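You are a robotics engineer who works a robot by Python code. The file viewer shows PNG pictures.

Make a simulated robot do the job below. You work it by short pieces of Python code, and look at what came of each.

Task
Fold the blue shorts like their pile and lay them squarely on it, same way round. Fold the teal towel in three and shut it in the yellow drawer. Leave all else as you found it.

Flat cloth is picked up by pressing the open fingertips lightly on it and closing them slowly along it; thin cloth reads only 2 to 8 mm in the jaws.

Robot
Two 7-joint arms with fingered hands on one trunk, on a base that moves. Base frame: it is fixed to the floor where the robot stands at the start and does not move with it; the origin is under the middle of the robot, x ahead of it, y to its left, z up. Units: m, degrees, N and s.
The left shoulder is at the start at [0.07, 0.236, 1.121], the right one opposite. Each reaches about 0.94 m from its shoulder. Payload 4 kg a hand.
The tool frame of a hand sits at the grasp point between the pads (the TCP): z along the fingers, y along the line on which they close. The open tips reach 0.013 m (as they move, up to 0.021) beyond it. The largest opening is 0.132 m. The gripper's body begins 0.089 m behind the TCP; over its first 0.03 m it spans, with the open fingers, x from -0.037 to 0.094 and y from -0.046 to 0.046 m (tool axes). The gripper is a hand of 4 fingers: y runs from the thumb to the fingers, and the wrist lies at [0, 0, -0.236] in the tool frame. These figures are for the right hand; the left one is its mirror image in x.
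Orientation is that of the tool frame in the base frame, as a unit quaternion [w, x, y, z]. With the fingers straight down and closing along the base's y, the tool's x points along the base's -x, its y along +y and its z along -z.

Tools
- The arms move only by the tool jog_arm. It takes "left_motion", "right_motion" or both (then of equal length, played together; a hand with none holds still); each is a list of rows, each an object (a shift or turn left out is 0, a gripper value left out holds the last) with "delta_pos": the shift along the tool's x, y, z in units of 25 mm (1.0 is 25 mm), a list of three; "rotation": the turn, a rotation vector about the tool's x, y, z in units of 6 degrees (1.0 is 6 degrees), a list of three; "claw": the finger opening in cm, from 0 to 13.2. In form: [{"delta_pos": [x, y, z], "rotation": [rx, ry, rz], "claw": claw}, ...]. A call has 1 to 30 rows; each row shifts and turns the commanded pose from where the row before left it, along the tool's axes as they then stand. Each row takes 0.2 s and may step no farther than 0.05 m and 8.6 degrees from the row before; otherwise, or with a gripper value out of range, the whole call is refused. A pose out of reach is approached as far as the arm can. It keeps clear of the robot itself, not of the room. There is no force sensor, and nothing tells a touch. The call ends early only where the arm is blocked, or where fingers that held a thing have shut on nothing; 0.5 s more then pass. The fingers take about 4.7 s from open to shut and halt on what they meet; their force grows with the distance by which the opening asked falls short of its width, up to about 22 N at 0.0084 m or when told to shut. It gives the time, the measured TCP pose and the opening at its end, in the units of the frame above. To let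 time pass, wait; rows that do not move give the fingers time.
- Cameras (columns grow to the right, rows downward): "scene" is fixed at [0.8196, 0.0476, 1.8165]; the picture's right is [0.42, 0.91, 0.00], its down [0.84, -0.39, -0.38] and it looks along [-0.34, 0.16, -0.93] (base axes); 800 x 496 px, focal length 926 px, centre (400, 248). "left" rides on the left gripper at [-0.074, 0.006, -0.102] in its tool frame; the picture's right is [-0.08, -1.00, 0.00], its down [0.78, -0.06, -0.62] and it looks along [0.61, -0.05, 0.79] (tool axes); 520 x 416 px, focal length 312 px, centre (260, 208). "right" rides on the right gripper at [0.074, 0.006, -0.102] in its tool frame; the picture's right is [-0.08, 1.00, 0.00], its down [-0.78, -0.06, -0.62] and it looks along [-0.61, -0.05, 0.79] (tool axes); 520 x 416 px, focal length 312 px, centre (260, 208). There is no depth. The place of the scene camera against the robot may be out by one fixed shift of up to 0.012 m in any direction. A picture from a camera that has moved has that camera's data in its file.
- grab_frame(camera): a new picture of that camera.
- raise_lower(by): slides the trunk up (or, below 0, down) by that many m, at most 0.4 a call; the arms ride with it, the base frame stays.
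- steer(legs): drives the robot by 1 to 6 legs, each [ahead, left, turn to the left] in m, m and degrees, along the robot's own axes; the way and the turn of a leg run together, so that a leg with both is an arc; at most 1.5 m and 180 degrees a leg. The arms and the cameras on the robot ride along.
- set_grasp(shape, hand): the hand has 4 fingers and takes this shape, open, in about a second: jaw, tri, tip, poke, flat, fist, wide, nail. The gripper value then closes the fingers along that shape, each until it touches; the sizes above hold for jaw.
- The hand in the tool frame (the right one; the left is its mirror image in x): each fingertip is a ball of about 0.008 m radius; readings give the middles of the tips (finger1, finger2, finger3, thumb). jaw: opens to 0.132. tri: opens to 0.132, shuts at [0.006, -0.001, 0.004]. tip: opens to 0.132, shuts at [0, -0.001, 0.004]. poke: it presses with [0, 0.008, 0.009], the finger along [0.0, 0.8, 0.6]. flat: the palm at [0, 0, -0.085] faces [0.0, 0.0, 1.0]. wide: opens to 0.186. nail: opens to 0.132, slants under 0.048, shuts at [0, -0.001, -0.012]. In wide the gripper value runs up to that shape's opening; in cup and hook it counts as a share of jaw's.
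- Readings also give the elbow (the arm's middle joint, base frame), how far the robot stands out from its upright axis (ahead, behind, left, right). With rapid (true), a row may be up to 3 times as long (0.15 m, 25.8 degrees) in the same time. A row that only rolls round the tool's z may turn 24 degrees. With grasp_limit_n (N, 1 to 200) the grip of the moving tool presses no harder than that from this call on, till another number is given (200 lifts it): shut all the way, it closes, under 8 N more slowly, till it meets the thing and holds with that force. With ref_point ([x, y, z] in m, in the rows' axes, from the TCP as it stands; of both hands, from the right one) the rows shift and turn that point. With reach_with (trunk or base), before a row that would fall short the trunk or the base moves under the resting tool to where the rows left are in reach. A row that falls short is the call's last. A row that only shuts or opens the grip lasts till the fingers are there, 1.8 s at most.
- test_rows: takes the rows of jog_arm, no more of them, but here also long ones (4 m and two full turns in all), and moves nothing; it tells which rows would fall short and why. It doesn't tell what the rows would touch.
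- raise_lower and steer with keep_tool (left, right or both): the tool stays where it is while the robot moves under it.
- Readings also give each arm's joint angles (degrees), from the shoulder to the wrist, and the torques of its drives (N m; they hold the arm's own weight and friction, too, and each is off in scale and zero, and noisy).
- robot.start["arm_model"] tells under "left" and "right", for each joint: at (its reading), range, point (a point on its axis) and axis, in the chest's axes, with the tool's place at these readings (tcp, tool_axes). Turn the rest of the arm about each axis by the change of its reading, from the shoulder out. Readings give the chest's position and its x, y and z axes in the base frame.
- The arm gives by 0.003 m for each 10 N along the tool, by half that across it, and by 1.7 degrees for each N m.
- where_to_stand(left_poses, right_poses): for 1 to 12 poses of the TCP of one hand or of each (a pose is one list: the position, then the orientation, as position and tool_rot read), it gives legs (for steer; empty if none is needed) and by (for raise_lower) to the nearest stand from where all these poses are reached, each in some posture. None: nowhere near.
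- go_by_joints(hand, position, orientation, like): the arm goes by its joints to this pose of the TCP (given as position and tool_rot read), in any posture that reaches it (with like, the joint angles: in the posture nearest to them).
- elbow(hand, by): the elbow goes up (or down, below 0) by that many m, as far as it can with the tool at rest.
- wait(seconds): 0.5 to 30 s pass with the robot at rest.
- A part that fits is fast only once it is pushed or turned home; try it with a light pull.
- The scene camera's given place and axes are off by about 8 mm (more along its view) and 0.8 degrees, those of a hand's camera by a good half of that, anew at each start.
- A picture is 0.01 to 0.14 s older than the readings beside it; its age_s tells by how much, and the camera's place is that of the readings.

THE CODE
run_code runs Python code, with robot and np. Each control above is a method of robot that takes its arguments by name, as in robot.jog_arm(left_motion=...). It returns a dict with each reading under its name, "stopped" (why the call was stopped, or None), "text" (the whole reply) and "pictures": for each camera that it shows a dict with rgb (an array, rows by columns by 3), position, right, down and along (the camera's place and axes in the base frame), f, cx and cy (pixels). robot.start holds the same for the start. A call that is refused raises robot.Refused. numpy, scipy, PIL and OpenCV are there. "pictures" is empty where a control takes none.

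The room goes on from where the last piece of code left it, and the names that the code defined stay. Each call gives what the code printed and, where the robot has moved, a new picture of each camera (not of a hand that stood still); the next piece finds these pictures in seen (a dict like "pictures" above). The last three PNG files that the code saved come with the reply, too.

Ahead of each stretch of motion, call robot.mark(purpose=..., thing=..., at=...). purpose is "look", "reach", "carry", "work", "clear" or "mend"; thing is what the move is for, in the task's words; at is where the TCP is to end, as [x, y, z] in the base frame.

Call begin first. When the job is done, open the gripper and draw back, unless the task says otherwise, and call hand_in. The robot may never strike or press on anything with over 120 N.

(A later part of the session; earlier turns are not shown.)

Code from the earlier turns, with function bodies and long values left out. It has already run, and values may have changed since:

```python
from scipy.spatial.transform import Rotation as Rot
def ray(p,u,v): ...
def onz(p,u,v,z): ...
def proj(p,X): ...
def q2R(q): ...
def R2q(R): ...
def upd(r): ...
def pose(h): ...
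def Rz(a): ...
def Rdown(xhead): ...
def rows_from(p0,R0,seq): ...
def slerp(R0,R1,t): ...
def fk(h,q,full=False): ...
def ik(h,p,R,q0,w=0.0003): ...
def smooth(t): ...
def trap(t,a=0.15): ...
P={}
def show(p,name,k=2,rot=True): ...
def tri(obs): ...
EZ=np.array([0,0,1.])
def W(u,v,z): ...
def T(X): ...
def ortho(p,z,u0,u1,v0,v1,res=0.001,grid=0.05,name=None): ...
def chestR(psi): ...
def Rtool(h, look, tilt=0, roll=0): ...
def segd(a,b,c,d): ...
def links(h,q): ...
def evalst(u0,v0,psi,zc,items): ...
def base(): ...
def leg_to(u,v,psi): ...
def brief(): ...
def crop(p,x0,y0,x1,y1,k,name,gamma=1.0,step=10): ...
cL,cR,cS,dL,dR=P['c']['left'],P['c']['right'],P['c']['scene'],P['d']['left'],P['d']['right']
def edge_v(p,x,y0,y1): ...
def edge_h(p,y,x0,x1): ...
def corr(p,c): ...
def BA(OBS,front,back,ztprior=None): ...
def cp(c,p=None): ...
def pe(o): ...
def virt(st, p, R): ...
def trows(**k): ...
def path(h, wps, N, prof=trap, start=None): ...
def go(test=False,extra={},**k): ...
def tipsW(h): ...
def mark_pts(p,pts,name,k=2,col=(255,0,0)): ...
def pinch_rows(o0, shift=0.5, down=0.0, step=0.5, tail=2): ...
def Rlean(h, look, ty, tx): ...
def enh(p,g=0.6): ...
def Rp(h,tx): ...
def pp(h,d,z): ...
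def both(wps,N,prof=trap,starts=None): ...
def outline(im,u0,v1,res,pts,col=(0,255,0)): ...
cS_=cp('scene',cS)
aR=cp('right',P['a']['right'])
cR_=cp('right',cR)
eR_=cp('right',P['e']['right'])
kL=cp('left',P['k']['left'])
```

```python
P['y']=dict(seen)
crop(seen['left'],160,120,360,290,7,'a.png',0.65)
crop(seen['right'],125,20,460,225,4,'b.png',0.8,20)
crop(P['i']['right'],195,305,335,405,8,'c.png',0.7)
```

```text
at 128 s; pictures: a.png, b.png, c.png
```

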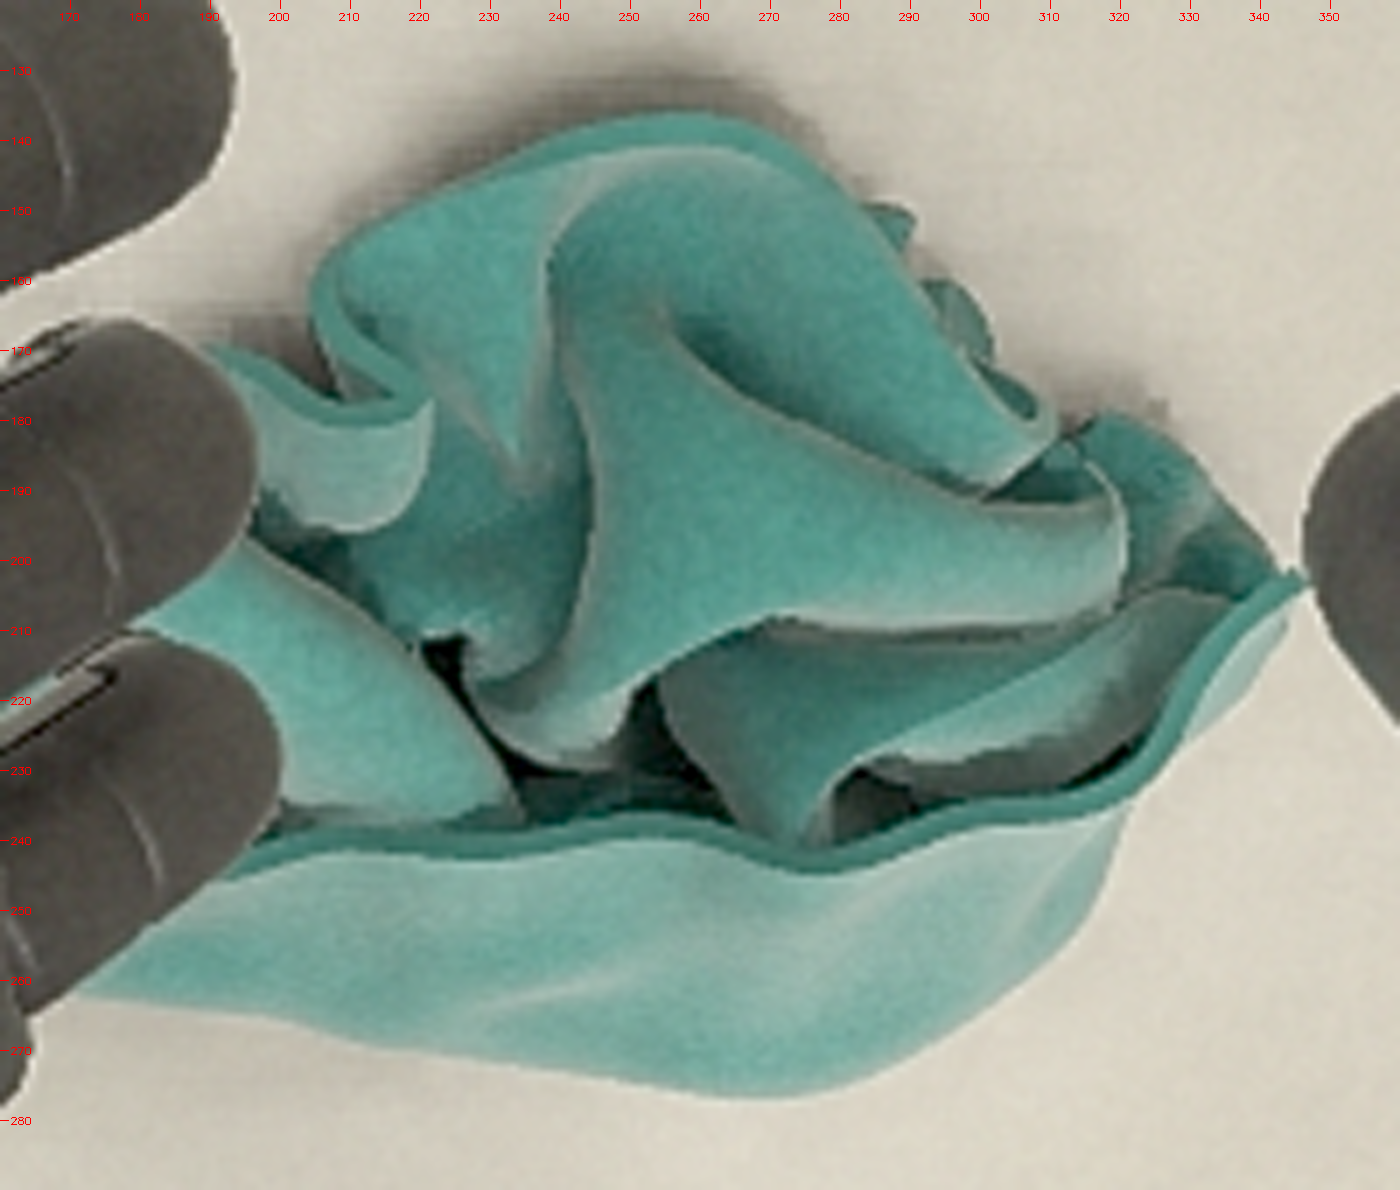

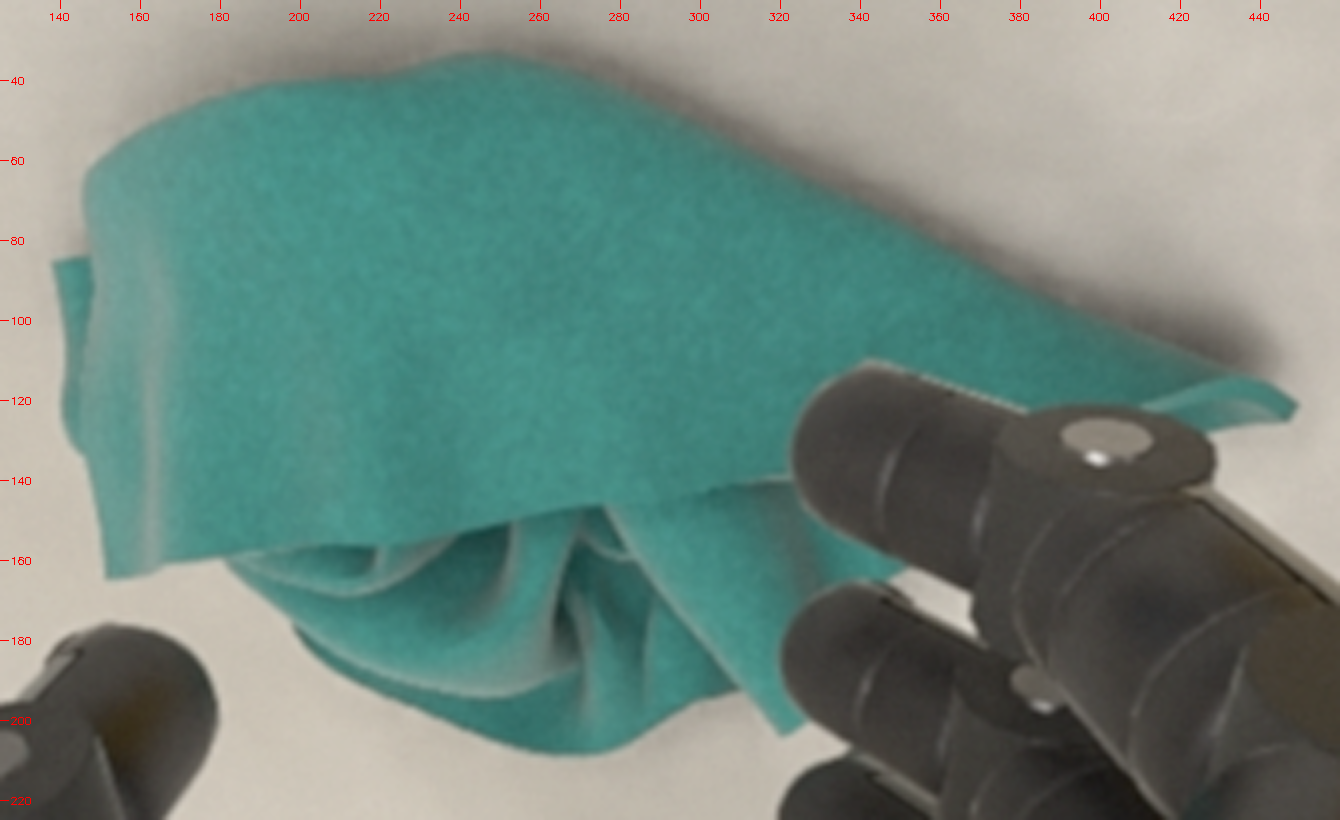

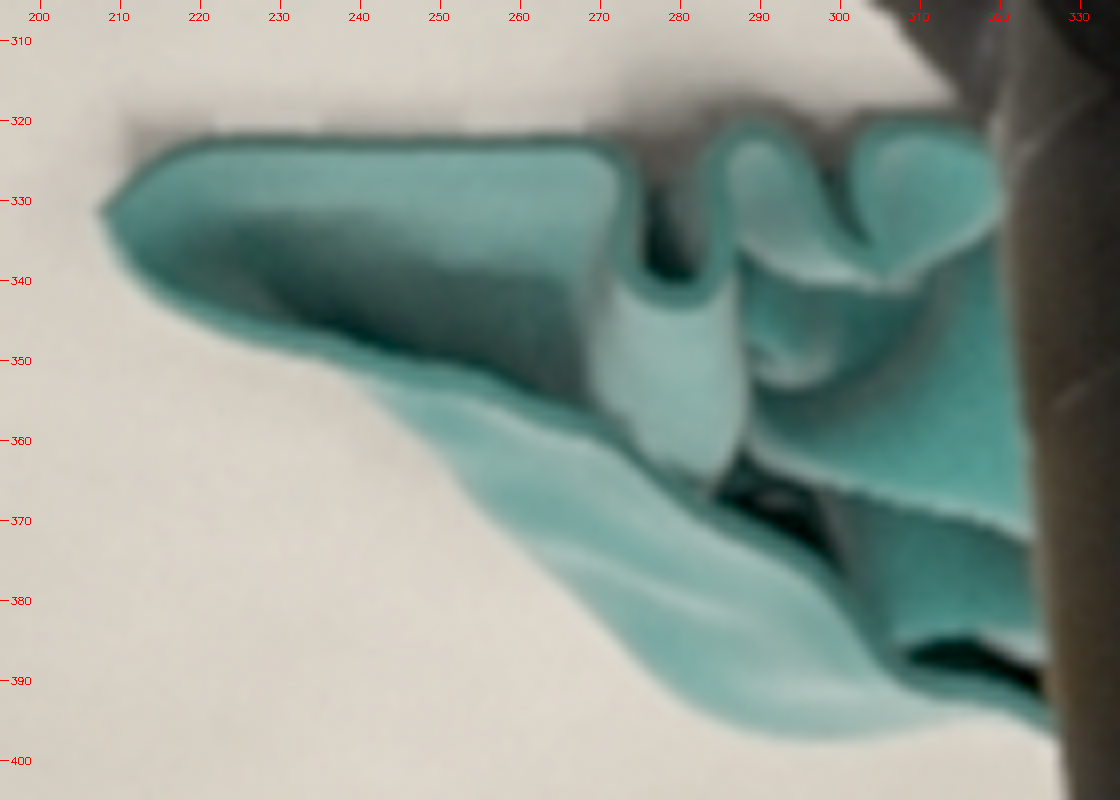

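```python
crop(P['k']['right'],130,325,260,416,9,'a.png',0.7)
crop(P['c']['scene'],770,220,800,270,16,'b.png',0.7,5)
yl,yr=cp('left',P['y']['left']),cp('right',P['y']['right']);iR=cp('right',P['i']['right']);kR=cp('right',P['k']['right'])
for n,o in dict(A=[(yl,346,203),(yr,151.5,164.5),(kL,219,391)],N=[(yr,449,122),(iR,207.5,331.5),(kR,142,349),(cS_,786,236)],B=[(yl,309,183),(kL,206,372)]).items():
    X,e=tri(o);print(n,T(X),e)
# edge A-N in 3D: intersect left-camera rays with the right-camera edge polyline
edgeL=[(346,203),(336,208),(328,222),(320,233),(305,235),(290,238),(276,243),(262,239),(250,238),(230,241),(210,239),(195,243)]
edgeR=np.array([(151.5,164.5),(165,160.5),(180,158.5),(220,156),(250,150),(275,146),(300,143),(322,139),(420,128),(447,125)],float)
eR2=np.concatenate([np.linspace(edgeR[i],edgeR[i+1],30) for i in range(len(edgeR)-1)])
E=[]
for u,v in edgeL:
    zs=np.linspace(0.80,0.90,200);Xs=np.array([onz(yl,u,v,z) for z in zs]);px=proj(yr,Xs)
    d=np.linalg.norm(px[:,None]-eR2[None],axis=2).min(1);i=d.argmin();E.append(T(Xs[i]));print(T(Xs[i]),d[i].round(1))
```

```text
A [0.6665 0.9525 0.8553] [array([ 3.4, -0.1]), array([ 4.5, -1.6]), array([-0.1,  1. ])]
N [0.537  0.7167 0.8127] [array([1. , 1.5]), array([-0.7,  0.4]), array([ 0.3, -1.7]), array([2. , 1.5])]
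B [0.62   0.9303 0.8364] [array([-0.3,  0.1]), array([0.2, 0.1])]
[0.6649 0.9495 0.8538] 0.2
[0.6605 0.9372 0.8543] 0.2
[0.6575 0.9204 0.8653] 0.3
[0.6551 0.9063 0.8724] 0.4
[0.6458 0.8925 0.8693] 0.3
[0.6368 0.8783 0.8673] 0.6
[0.6297 0.8638 0.8668] 0.4
[0.6217 0.8544 0.8573] 0.4
[0.6152 0.8448 0.8513] 0.1
[0.6049 0.8264 0.8462] 0.3
[0.5931 0.8107 0.8367] 0.3
[0.5859 0.7961 0.8347] 1.7
at 128 s; pictures: a.png, b.png
```

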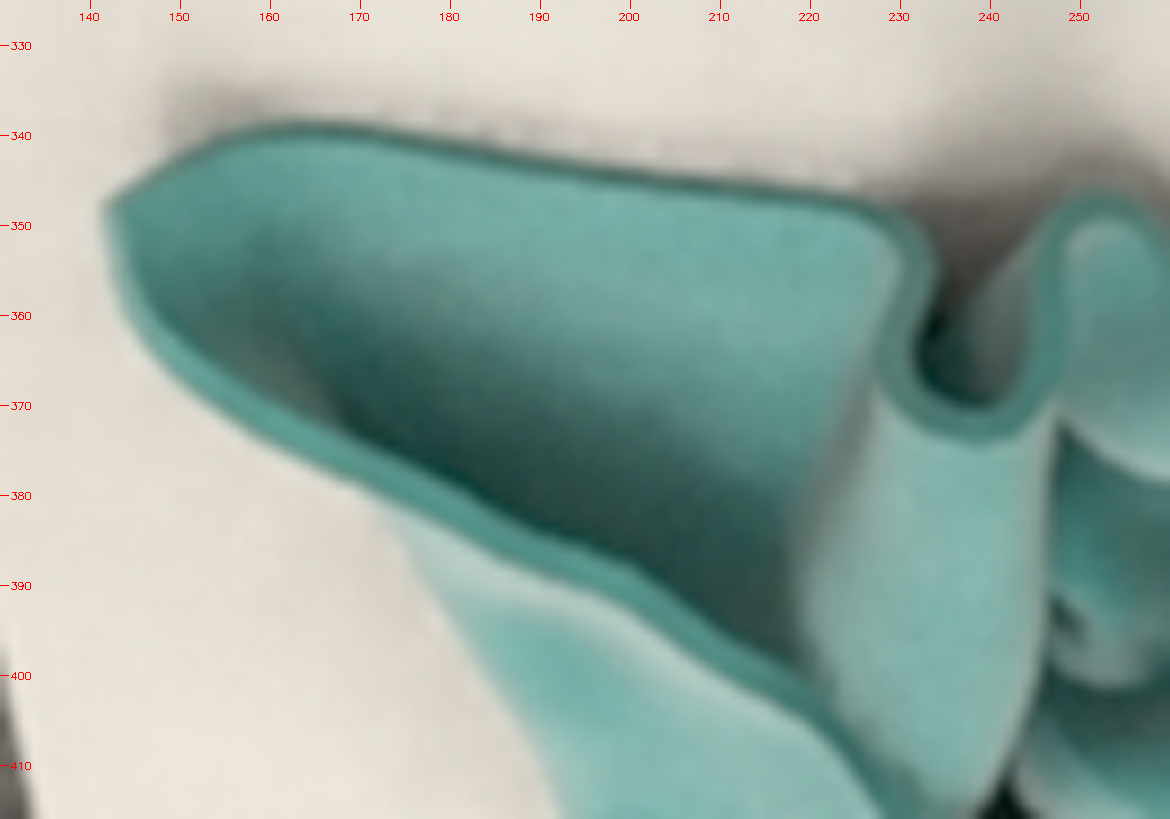

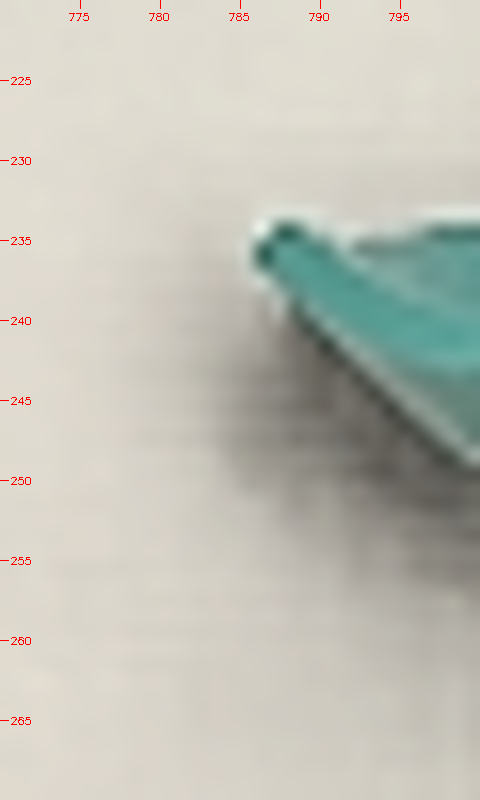

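```python
RLa=Rtool('left',-103);RRn=Rtool('right',62)
gA=W(0.667,0.938,0);gN=W(0.549,0.738,0)
robot.mark(purpose='reach',thing='teal towel',at=(gA+EZ*0.90).tolist())
N=16
sl=path('left',[(0.7,gA+W(-0.03,0.0,0.945),slerp(pose('left')[1],RLa,0.8),4.0),(1,gA+EZ*0.905,RLa,4.0)],N)
sr=path('right',[(0.6,gN+W(0.015,0.0,0.93),slerp(pose('right')[1],RRn,0.75),5.0),(1,gN+EZ*0.865,RRn,5.0)],N)
go(left=sl,right=sr)
brief()
```

```text
t 132.4 stopped None base [ 0.266  0.462 38.8  ] chest z 1.1712
left [0.668  0.939  0.9048] z-axis [ 0.004  0.001 -1.   ] open 0.0403 q [113.5, -6.3, -129.4, 63.5, -60.9, 38.8, -82.0] 
    tq [28.15, 2.62, 3.75, -3.83, 0.05, -0.15, -0.16] tips [[-0.0233, 0.0276, 0.0049], [0.0001, 0.0277, 0.0045], [0.0228, 0.0279, 0.0052], [0.0, -0.0292, 0.0023]]
right [0.5497 0.7388 0.8654] z-axis [-0.001  0.004 -1.   ] open 0.0502 q [112.7, 16.8, -112.8, 123.0, -65.0, 9.4, 92.9] 
    tq [10.01, -0.34, 6.13, 0.69, 0.34, 0.34, 0.0] tips [[0.0234, 0.0339, 0.0057], [-0.0004, 0.0333, 0.0045], [-0.0231, 0.0335, 0.0053], [0.0002, -0.0344, 0.0029]]
at 132 s; pictures: scene, right, left
```

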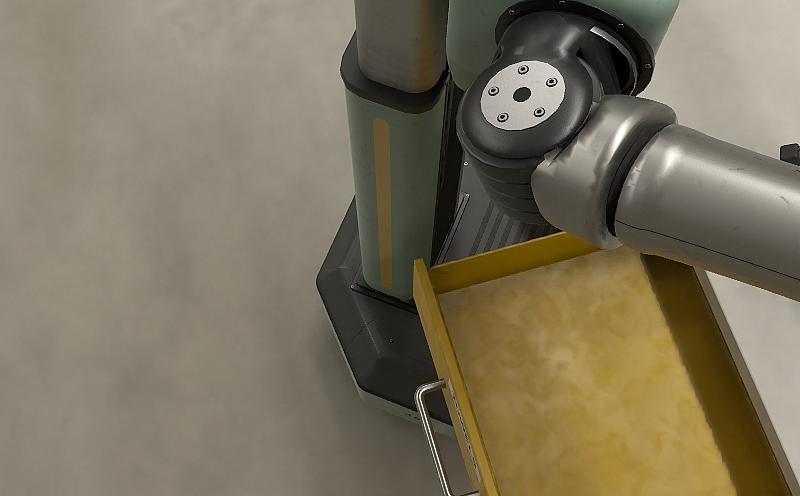

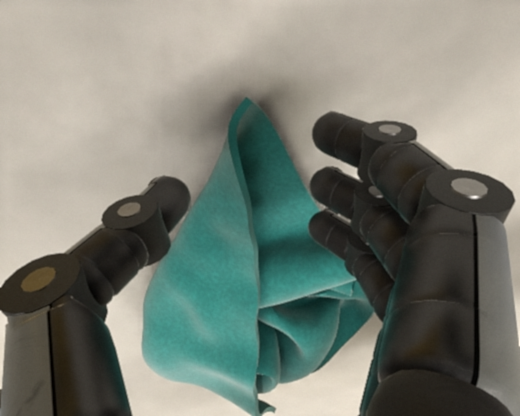

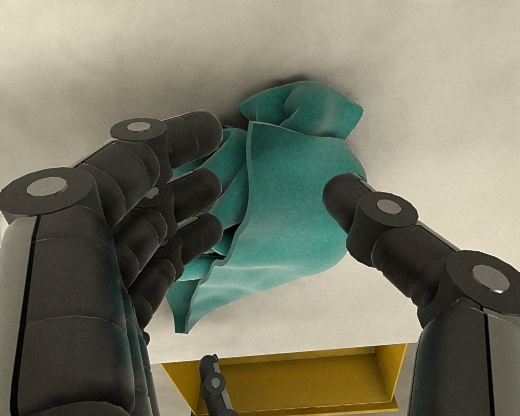

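```python
P['z']=dict(seen);zl,zr=cp('left'),cp('right')
crop(seen['left'],190,65,380,260,6,'a.png',0.65)
for n,o in dict(A=[(zl,249,121),(yl,346,203),(yr,151.5,164.5)],N=[(zr,247,97),(yr,449,122),(kR,142,349)],C=[(zl,363,109),(yr,138,85)]).items():
    X,e=tri(o);print(n,T(X),e)
def match(p1,px,p2,poly,z0=0.79,z1=0.90):
    poly=np.array(poly,float);pp_=np.concatenate([np.linspace(poly[i],poly[i+1],40) for i in range(len(poly)-1)])
    zs=np.linspace(z0,z1,300);Xs=np.array([onz(p1,*px,z) for z in zs]);q=proj(p2,Xs)
    d=np.linalg.norm(q[:,None]-pp_[None],axis=2).min(1);i=d.argmin();return T(Xs[i]),round(float(d[i]),1)
for px in [(265,124),(280,126),(300,133),(320,136),(343,139)]: print(px,match(zl,px,yr,[(151.5,164.5),(147,135),(146,110),(148,85),(146,66),(160,52)]))
for px in [(247,140),(248,160),(248,200)]: print(px,match(zl,px,yr,edgeR))
for px in [(232,120),(229,140),(238,170),(248,200)]: print('N edge',px,match(zr,px,kR,[(142,349),(146,362),(160,374),(175,380),(200,392),(220,404)]))
for px in [(262,110),(280,140),(300,175)]: print('N low edge',px,match(zr,px,kR,[(142,349),(155,341),(165,339),(190,343),(225,348)]))
```

```text
A [0.6644 0.9516 0.858 ] [array([ 4.2, -0. ]), array([3.4, 0.8]), array([5. , 0.7])]
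N [0.5376 0.7163 0.8129] [array([-2.3,  3.5]), array([1.1, 0.8]), array([-0. , -1.2])]
C [0.7324 0.9308 0.8175] [array([ 5.2, -0.2]), array([2.7, 2.1])]
(265, 124) (array([0.6701, 0.9505, 0.8614]), 0.1)
(280, 126) (array([0.6772, 0.9466, 0.8577]), 0.3)
(300, 133) (array([0.6869, 0.9396, 0.8544]), 0.1)
(320, 136) (array([0.698 , 0.9328, 0.8478]), 0.2)
(343, 139) (array([0.7126, 0.9237, 0.8378]), 0.2)
(247, 140) (array([0.6586, 0.9381, 0.8496]), 0.1)
(248, 160) (array([0.6576, 0.9296, 0.8562]), 0.1)
(248, 200) (array([0.6543, 0.911 , 0.8673]), 0.1)
N edge (232, 120) (array([0.5475, 0.7201, 0.8165]), 0.1)
N edge (229, 140) (array([0.5534, 0.7265, 0.8213]), 0.1)
N edge (238, 170) (array([0.5568, 0.74  , 0.8283]), 0.1)
N edge (248, 200) (array([0.5619, 0.7571, 0.8308]), 0.0)
N low edge (262, 110) (array([0.5337, 0.7263, 0.8084]), 0.1)
N low edge (280, 140) (array([0.5359, 0.7499, 0.7992]), 0.2)
N low edge (300, 175) (array([0.537 , 0.7768, 0.7999]), 0.3)
at 132 s; pictures: a.png
```

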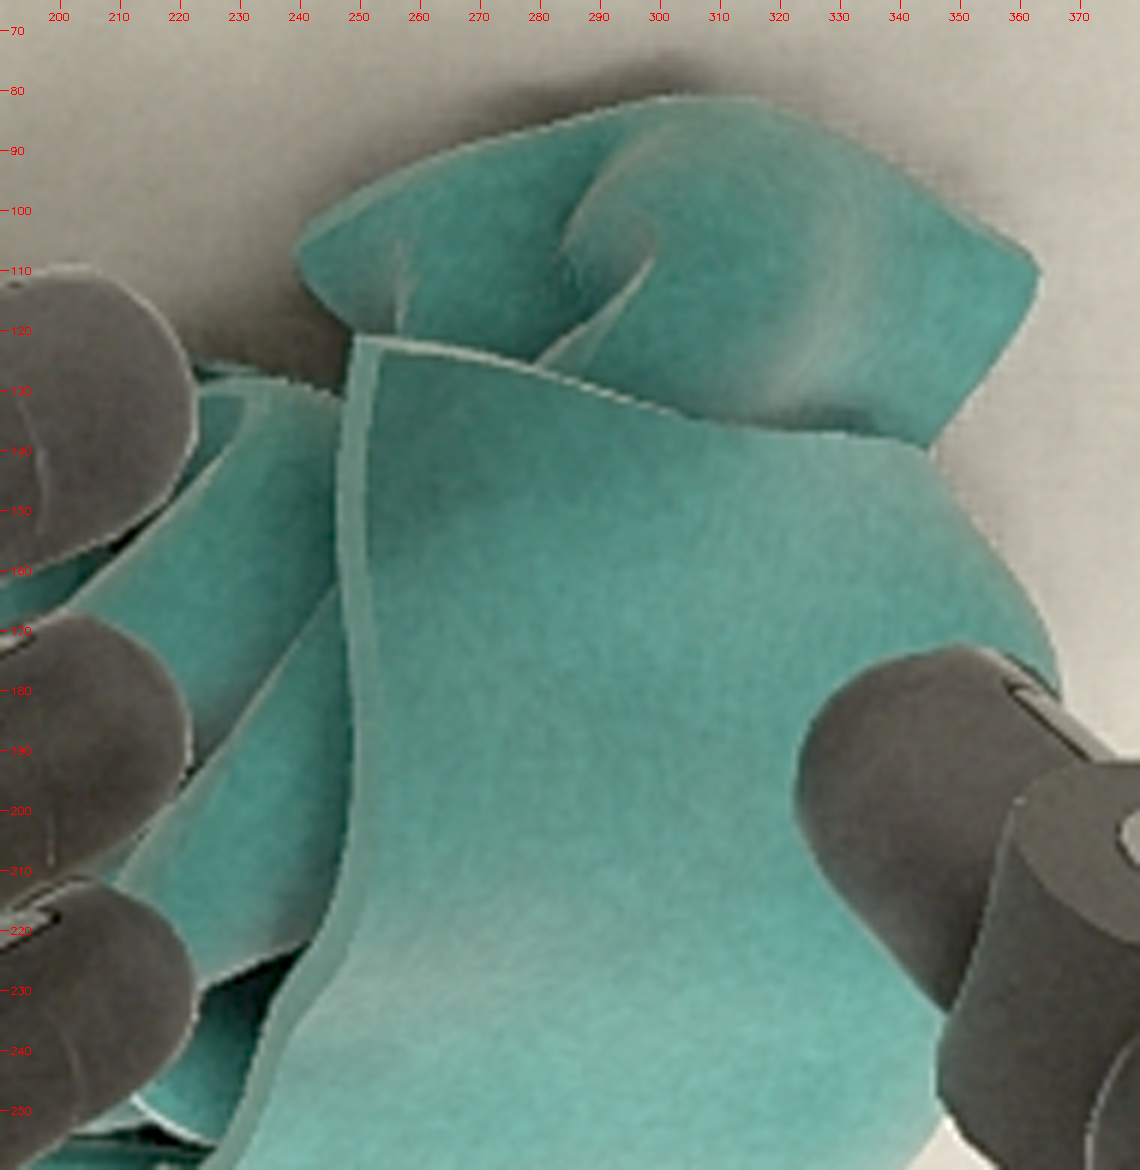

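```python
for n,o in dict(A=[(zl,249,121),(yl,346,203)],tube1=[(zl,233,129),(yl,320,200)]).items():
    X,e=tri(o);print(n,T(X),e)
XA=tri([(zl,249,121),(yl,346,203)])[0]
RLb=Rtool('left',-103,0,0)@Rot.from_euler('x',30,degrees=True).as_matrix()
if T(RLb[:,2])[0]<0: RLb=Rtool('left',-103)@Rot.from_euler('x',-30,degrees=True).as_matrix()
print('z axis',T(RLb[:,2]),'y axis',T(RLb[:,1]))
tA=XA+W(0.007,-0.016,0.0);print('left target',T(tA))
tN=W(0.546,0.734,0.818)
N=12
sl=path('left',[(0.55,tA-RLb[:,2]*0.032,RLb),(1,tA,RLb)],N)
sr=path('right',[(1,tN,RRn)],N)
robot.mark(purpose='reach',thing='teal towel',at=tA.tolist())
go(left=sl,right=sr)
brief()
```

```text
A [0.6624 0.95   0.8553] [array([0.8, 1.4]), array([ 0.3, -0.7])]
tube1 [0.6516 0.9338 0.8347] [array([4.4, 8.2]), array([ 1.9, -4.2])]
z axis [ 0.4872 -0.1125 -0.866 ] y axis [-0.8438  0.1948 -0.5   ]
left target [0.6694 0.934  0.8553]
t 135.9 stopped None base [ 0.266  0.462 38.8  ] chest z 1.1718
left [0.6688 0.9334 0.8546] z-axis [ 0.482 -0.111 -0.869] open 0.0405 q [103.7, 21.9, -119.3, 91.7, -35.6, 7.7, -79.5] 
    tq [26.92, -0.66, 6.88, -2.16, 1.22, -0.23, -0.08] tips [[-0.0233, 0.0276, 0.0049], [0.0001, 0.0277, 0.0045], [0.0228, 0.0279, 0.0052], [0.0, -0.0292, 0.0023]]
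right [0.5459 0.7341 0.8183] z-axis [ 0.  0. -1.] open 0.0502 q [107.6, 14.8, -116.8, 121.7, -62.5, 3.0, 93.0] 
    tq [9.76, -0.16, 5.43, 1.28, 0.41, 0.23, -0.03] tips [[0.0234, 0.0339, 0.0057], [-0.0004, 0.0333, 0.0045], [-0.0231, 0.0335, 0.0053], [0.0002, -0.0344, 0.0029]]
at 136 s; pictures: scene, right, left
```

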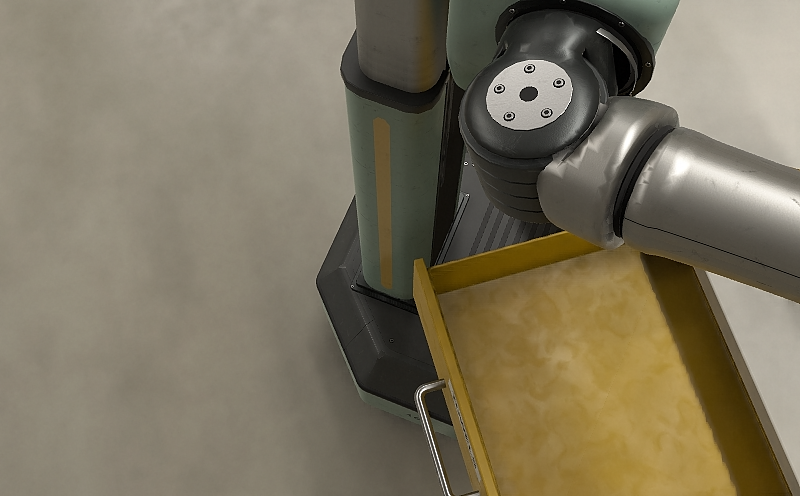

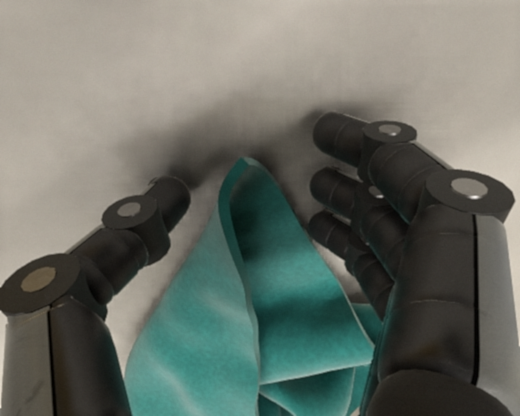

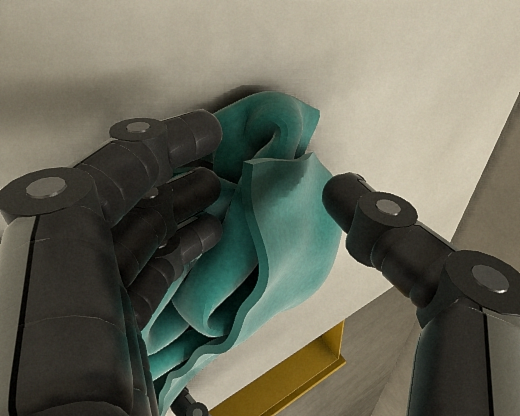

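```python
P['z2']=dict(seen)
robot.mark(purpose='reach',thing='teal towel',at=(tA+W(0.005,-0.003,0)).tolist())
N=10
sl=path('left',[(1,tA+W(0.005,-0.003,-0.001),RLb,(4.0,0.0))],N,lambda t:t)
sr=path('right',[(1,tN+W(0.002,0.004,-0.0015),RRn,(5.0,0.0))],N,lambda t:t)
sl+=[sl[-1]]*2;sr+=[sr[-1]]*2
go(left=sl,right=sr)
brief()
```

```text
t 140.8 stopped None base [ 0.266  0.462 38.8  ] chest z 1.1718
left [0.6742 0.9318 0.8549] z-axis [ 0.489 -0.118 -0.864] open 0.002 q [103.3, 21.4, -119.1, 90.9, -35.2, 8.1, -80.0] 
    tq [27.15, -0.23, 7.15, -1.77, 1.33, -0.23, -0.16] tips [[-0.0236, -0.0022, 0.0009], [-0.0002, 0.014, 0.0066], [0.0236, 0.0017, 0.0018], [-0.0002, -0.0016, 0.0002]]
right [0.5481 0.7374 0.8159] z-axis [ 0.  0. -1.] open 0.0029 q [107.2, 14.8, -117.1, 120.8, -62.4, 3.1, 91.7] 
    tq [10.58, -0.14, 5.99, 1.43, 0.32, 0.3, 0.01] tips [[0.0229, -0.001, 0.0011], [0.0004, 0.0142, 0.005], [-0.0231, 0.0, 0.0011], [-0.0002, -0.0003, -0.0006]]
at 141 s; pictures: scene, right, left
```

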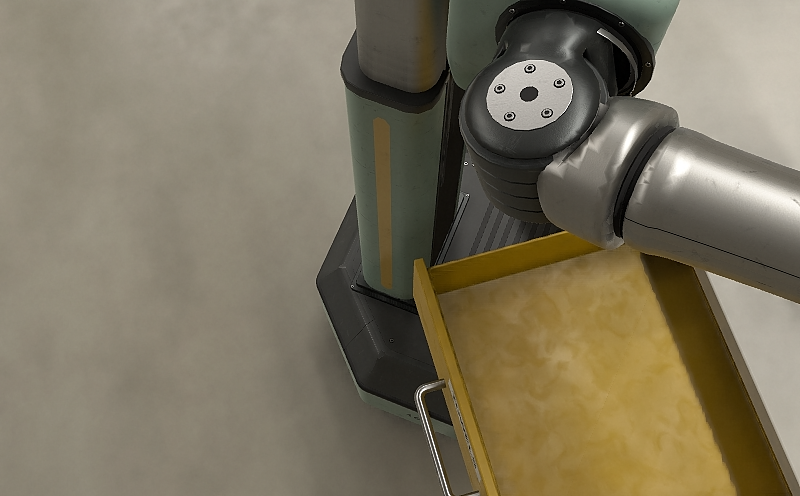

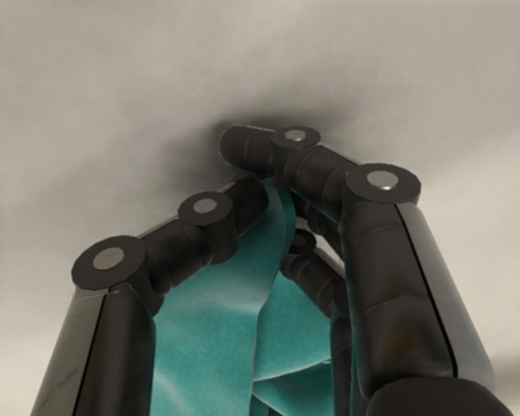

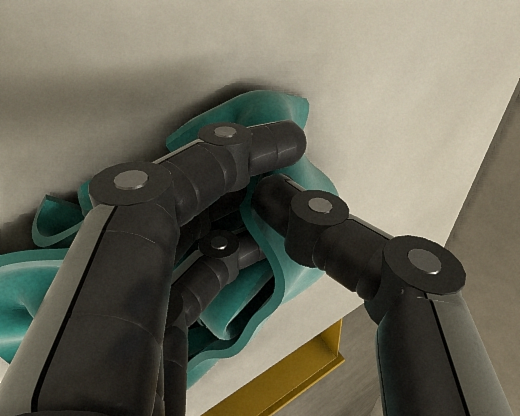

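```python
P['z3']=dict(seen)
def RF(f,l,z):
    u0,v0,psi=base(); a=np.radians(psi)
    return W(u0+f*np.sin(a)-l*np.cos(a),v0+f*np.cos(a)+l*np.sin(a),z)
def Rface(h,tx,psi=None):
    psi=base()[2] if psi is None else psi
    return Rz(-psi)@Rlean(h,0 if h=='left' else 180,0,tx)
pl,Rl=pose('left');pr,Rr=pose('right')
c0=(pl+pr)/2;d0=pl-pr;a0=np.arctan2(d0[1],d0[0]);L0=np.linalg.norm(d0[:2])
cf=RF(0.55,0,1.335);df=RF(0,1,0)-RF(0,0,0);a1=np.arctan2(df[1],df[0])
N=28;sl=[];sr=[]
for i in range(1,N+1):
    s=trap(i/N,0.2); w=smooth(np.clip((s-0.12)/0.8,0,1))
    c=c0+(cf-c0)*np.array([w,w,s]);a=a0+(a1-a0)*w;Ld=L0+(0.243-L0)*min(1,s*2)
    d=np.array([np.cos(a)*Ld,np.sin(a)*Ld,d0[2]*(1-min(1,s*4))-0.007*min(1,s*4)])
    sl.append((c+d/2,slerp(Rl,Rface('left',25),w)));sr.append((c-d/2,slerp(Rr,Rface('right',25),w)))
robot.mark(purpose='work',thing='teal towel',at=sr[-1][0].tolist())
go(test=True,left=sl,right=sr)
go(left=sl[:12],right=sr[:12],extra={'grasp_limit_n':14})
brief()
```

```text
TEST: every row is in reach
t 144.3 stopped None base [ 0.266  0.462 38.8  ] chest z 1.1708
left [0.6274 0.9693 1.0378] z-axis [ 0.472  0.04  -0.881] open 0.0 q [122.8, 28.5, -111.5, 98.6, -53.7, 14.7, -58.1] 
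    tq [23.65, -0.7, 6.67, -3.37, 1.2, -0.42, -0.13] tips [[-0.0229, -0.0004, 0.0012], [-0.0002, 0.014, 0.0066], [0.0224, 0.0023, 0.0033], [-0.0002, -0.0016, 0.0002]]
right [0.5943 0.7326 1.0448] z-axis [ 0.128  0.052 -0.99 ] open 0.0 q [138.7, 22.2, -108.1, 123.4, -71.6, 31.8, 64.5] 
    tq [8.25, 0.1, 4.79, -2.52, 0.06, 0.16, 0.05] tips [[0.0237, -0.0003, 0.0018], [-0.0005, 0.0144, 0.007], [-0.0233, -0.0014, 0.0022], [-0.0006, -0.0014, -0.0006]]
at 144 s; pictures: scene, right, left
```

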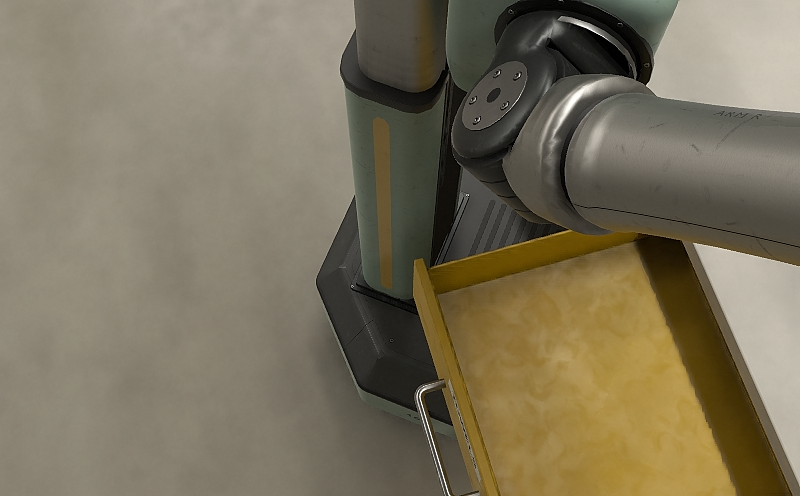

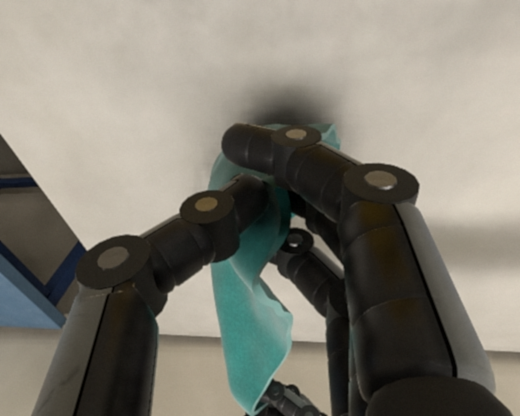

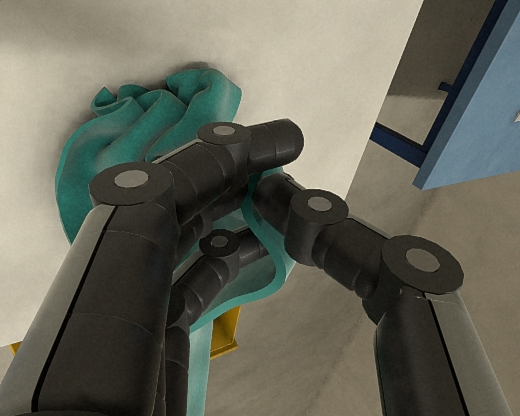

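```python
P['z4']=dict(seen)
ld=df/np.linalg.norm(df)
sl2=[];sr2=[]
for i in range(12,28):
    k=(i-11)/16*0.007
    sl2.append((sl[i][0]+ld*k,sl[i][1]));sr2.append((sr[i][0]-ld*k,sr[i][1]))
go(left=sl2,right=sr2)
brief()
```

```text
t 148.2 stopped None base [ 0.266  0.462 38.8  ] chest z 1.1713
left [0.5095 0.9703 1.3305] z-axis [ 0.265  0.333 -0.905] open 0.0 q [163.6, 13.0, -127.3, 80.1, -77.7, 49.6, -33.1] 
    tq [14.73, 0.95, 3.15, -5.22, 0.51, -0.58, -0.06] tips [[-0.0229, -0.0004, 0.0012], [-0.0002, 0.014, 0.0066], [0.0224, 0.0023, 0.0033], [-0.0002, -0.0016, 0.0002]]
right [0.7104 0.8099 1.3384] z-axis [ 0.267  0.329 -0.906] open 0.0 q [164.8, 10.5, -130.2, 78.1, -75.5, 52.8, -33.7] 
    tq [7.18, 0.28, 2.5, -4.05, 0.76, -0.03, 0.0] tips [[0.0237, -0.0003, 0.0018], [-0.0005, 0.0144, 0.007], [-0.0232, 0.0, 0.002], [-0.0006, -0.0014, -0.0006]]
at 148 s; pictures: scene, right, left
```

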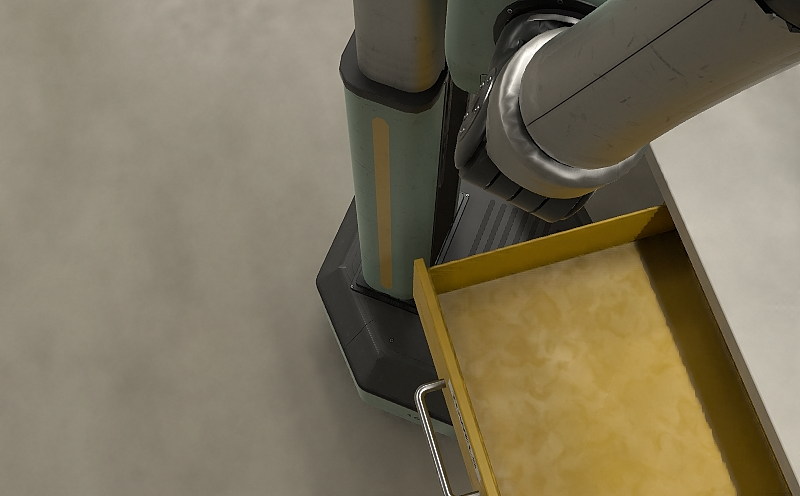

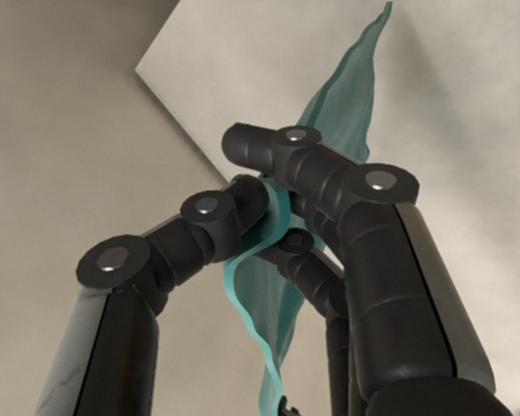

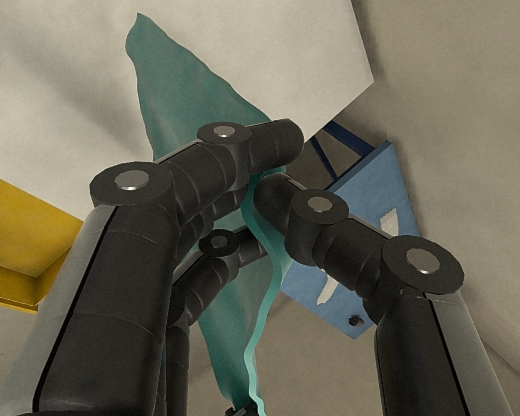

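```python
P['h1']=dict(seen);hl,hr=cp('left'),cp('right')
X,e=tri([(hl,139,13),(hr,368,157)]);print(T(X),e, 'len from left pinch',np.linalg.norm(X-pose('left')[0]))
crop(seen['right'],200,0,420,416,3,'a.png',0.8,20)
crop(seen['left'],100,0,320,416,3,'b.png',0.7,20)
```

```text
[0.5266 0.9858 0.8134] [array([-6.7,  0.2]), array([-5. , -0.2])] len from left pinch 0.5176354320071207
at 148 s; pictures: a.png, b.png
```

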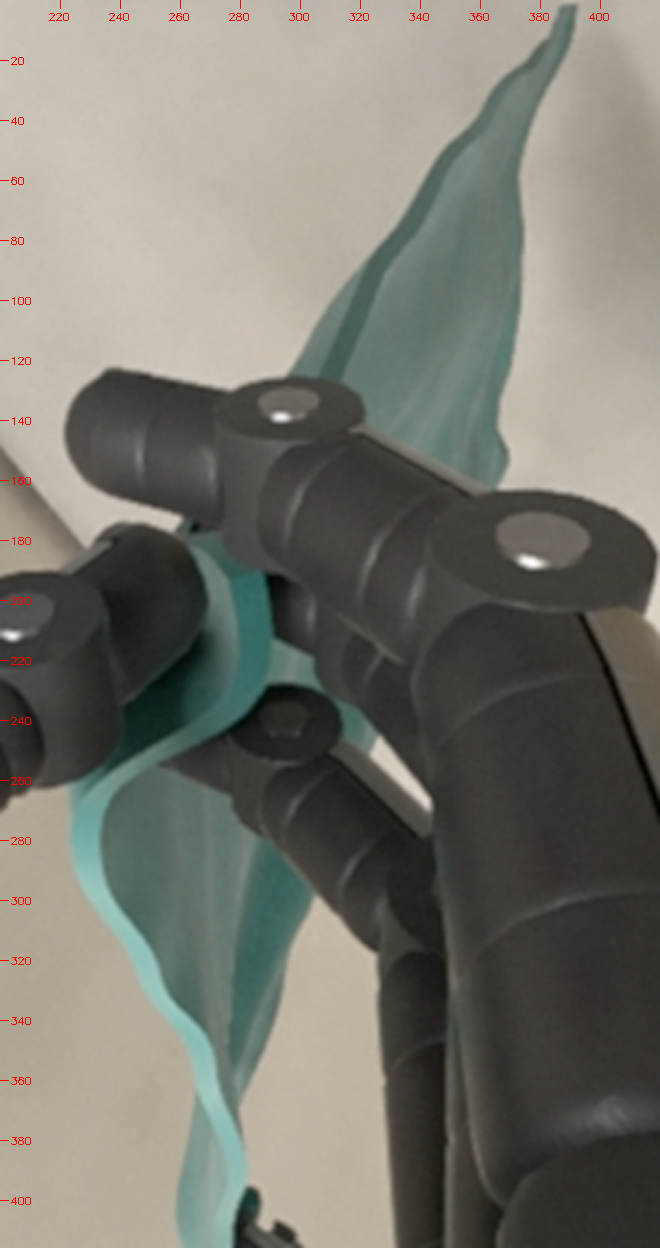

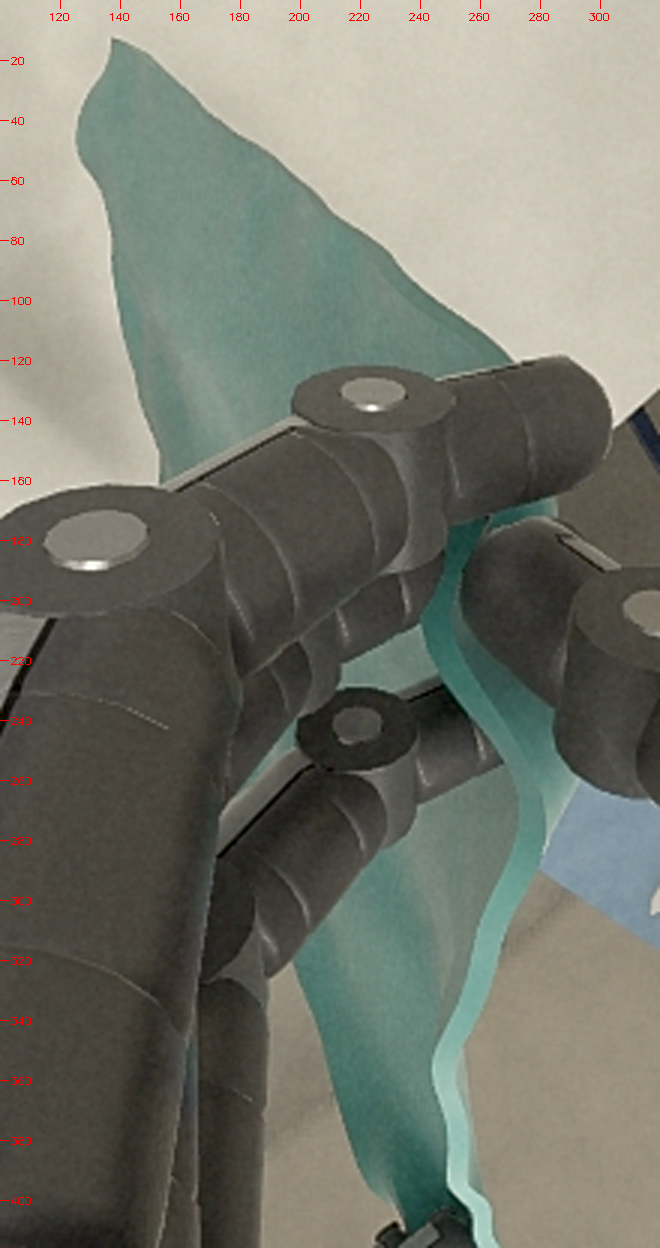

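```python
print('table corners',T(onz(hl,374,82,0.8)),T(onz(yl,249,371,0.8)))
HW=0.133;LC=0.03
def tp(h,d,z,hw=None): 
    hw=HW if hw is None else hw
    return RF(d,LC+(hw if h=='left' else -hw),z-(0.007 if h=='left' else 0))
def both2(wps,N,prof=trap,starts=None):
    return {h:path(h,[(w[0],tp(h,w[1],w[2]),Rface(h,w[3]))+tuple(w[4:]) for w in wps],N,prof,start=(starts[h] if starts else None)) for h in('left','right')}
A=both2([(1,0.79,1.36,50)],14)
B=both2([(0.12,0.77,1.305,48),(0.3,0.68,1.26,42),(1,0.35,0.975,15)],28,starts={h:A[h][-1][:2] for h in A})
go(test=True,left=A['left']+B['left'][1::2],right=A['right']+B['right'][1::2])
print(T(RF(0.79,LC-0.15,0.8)),T(RF(0.35,LC-0.15,0.8)))
```

```text
table corners [0.9986 1.3366 0.8   ] [0.9855 0.598  0.8   ]
TEST: left hand would fall short: row 26, 27, 28 (row 26: joint 4 at its end (1 is at the shoulder); short by 0.025 m and 1.0 degrees; the last pose is in reach with the trunk moved by -0.15 m; with reach_with the robot looks for a place from which the rows are in reach)
right hand would fall short: row 27, 28 (row 27: joint 4, 5 at its end (1 is at the shoulder); short by 0.02 m and 1.0 degrees; the last pose is in reach with the trunk moved by -0.1 m; with reach_with the robot looks for a place from which the rows are in reach)
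[0.8543 1.0024 0.8   ] [0.5786 0.6595 0.8   ]
at 151 s; pictures: scene
```

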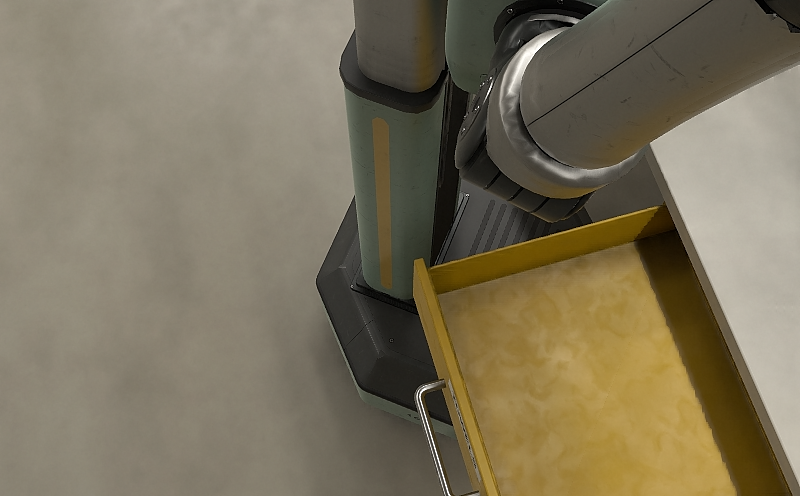

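```python
B=both2([(0.12,0.77,1.305,48),(0.3,0.68,1.26,38),(1,0.36,0.975,-3)],28,starts={h:A[h][-1][:2] for h in A})
kw={h+'_motion':rows_from(*pose(h),A[h]+B[h][1::2]) for h in A}
t=robot.test_rows(**kw)['text'];print(t.split('\n')[0])
if 'every row' in t:
    robot.mark(purpose='work',thing='teal towel',at=tp('right',0.36,0.975).tolist())
    go(**A)
    P['h2']={c:robot.grab_frame(camera=c)['pictures'][c] for c in('left','right')}
    go(left=B['left'][:14],right=B['right'][:14])
    brief()
```

```text
every row is in reach
t 159.5 stopped None base [ 0.266  0.462 38.8  ] chest z 1.1711
left [0.5051 1.0193 1.1884] z-axis [ 0.276  0.35  -0.895] open 0.0 q [149.2, 28.4, -119.4, 100.5, -72.6, 25.4, -21.5] 
    tq [18.27, -1.62, 5.19, -4.87, 0.0, -0.55, -0.14] tips [[-0.0226, -0.0005, 0.0019], [0.0, 0.0135, 0.0067], [0.0224, 0.0023, 0.0033], [0.0004, -0.0025, 0.002]]
right [0.713  0.8524 1.1948] z-axis [ 0.281  0.347 -0.895] open 0.0 q [148.3, 19.7, -117.3, 96.2, -71.2, 27.8, -16.4] 
    tq [9.26, -0.39, 4.37, -3.64, 0.2, -0.1, 0.0] tips [[0.0237, -0.0003, 0.0018], [-0.0005, 0.0144, 0.007], [-0.0232, 0.0, 0.002], [-0.0006, -0.0014, -0.0006]]
at 160 s; pictures: scene, right, left
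```

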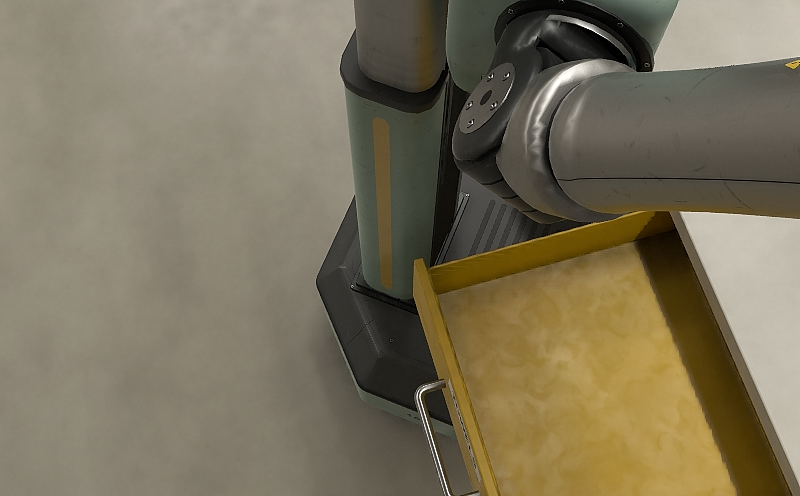

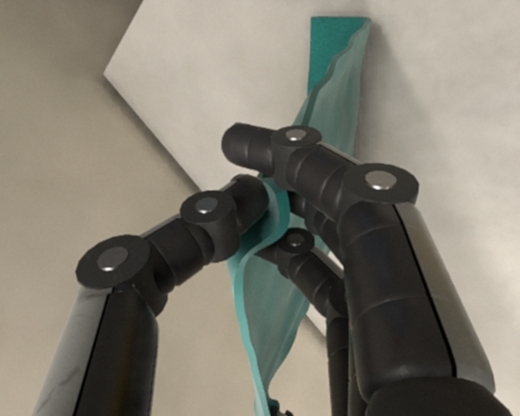

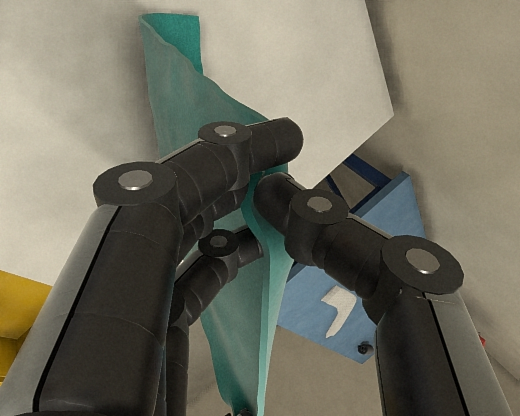

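```python
P['h3']=dict(seen)
def FR(X):
    u0,v0,psi=base();t=T(X);a=np.radians(psi);du,dv=t[0]-u0,t[1]-v0
    return np.array([du*np.sin(a)+dv*np.cos(a),-du*np.cos(a)+dv*np.sin(a),t[2]])
for h,px in(('left',(198,15)),('left',(145,14)),('right',(310,17)),('right',(365,18))): print(h,FR(onz(cp(h),*px,0.803)))
print(FR(pose('left')[0]),FR(pose('right')[0]))
go(left=B['left'][14:],right=B['right'][14:])
brief()
```

```text
left [0.6838 0.1759 0.803 ]
left [0.6151 0.1769 0.803 ]
right [ 0.6956 -0.1211  0.803 ]
right [ 0.6213 -0.1189  0.803 ]
[0.5843 0.1628 1.1884] [ 0.5846 -0.1038  1.1948]
t 166.1 stopped None base [ 0.266  0.462 38.8  ] chest z 1.1715
left [0.3655 0.8448 0.9676] z-axis [-0.029 -0.044 -0.999] open 0.0 q [134.3, 39.1, -117.1, 137.0, -66.6, 27.5, 5.3] 
    tq [15.76, -1.7, 4.9, -2.98, -0.43, 0.05, -0.09] tips [[-0.0226, -0.0005, 0.0019], [-0.0004, 0.015, 0.0068], [0.0224, 0.0023, 0.0033], [0.0002, -0.002, 0.0009]]
right [0.5707 0.6774 0.9754] z-axis [-0.031 -0.045 -0.998] open 0.0 q [131.8, 28.2, -111.4, 132.8, -64.1, 29.3, 13.9] 
    tq [8.28, -0.72, 4.73, -0.84, 0.03, 0.39, 0.08] tips [[0.0237, -0.0003, 0.0018], [-0.0005, 0.0144, 0.007], [-0.0232, 0.0, 0.002], [-0.0006, -0.0014, -0.0006]]
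at 166 s; pictures: scene, right, left
```

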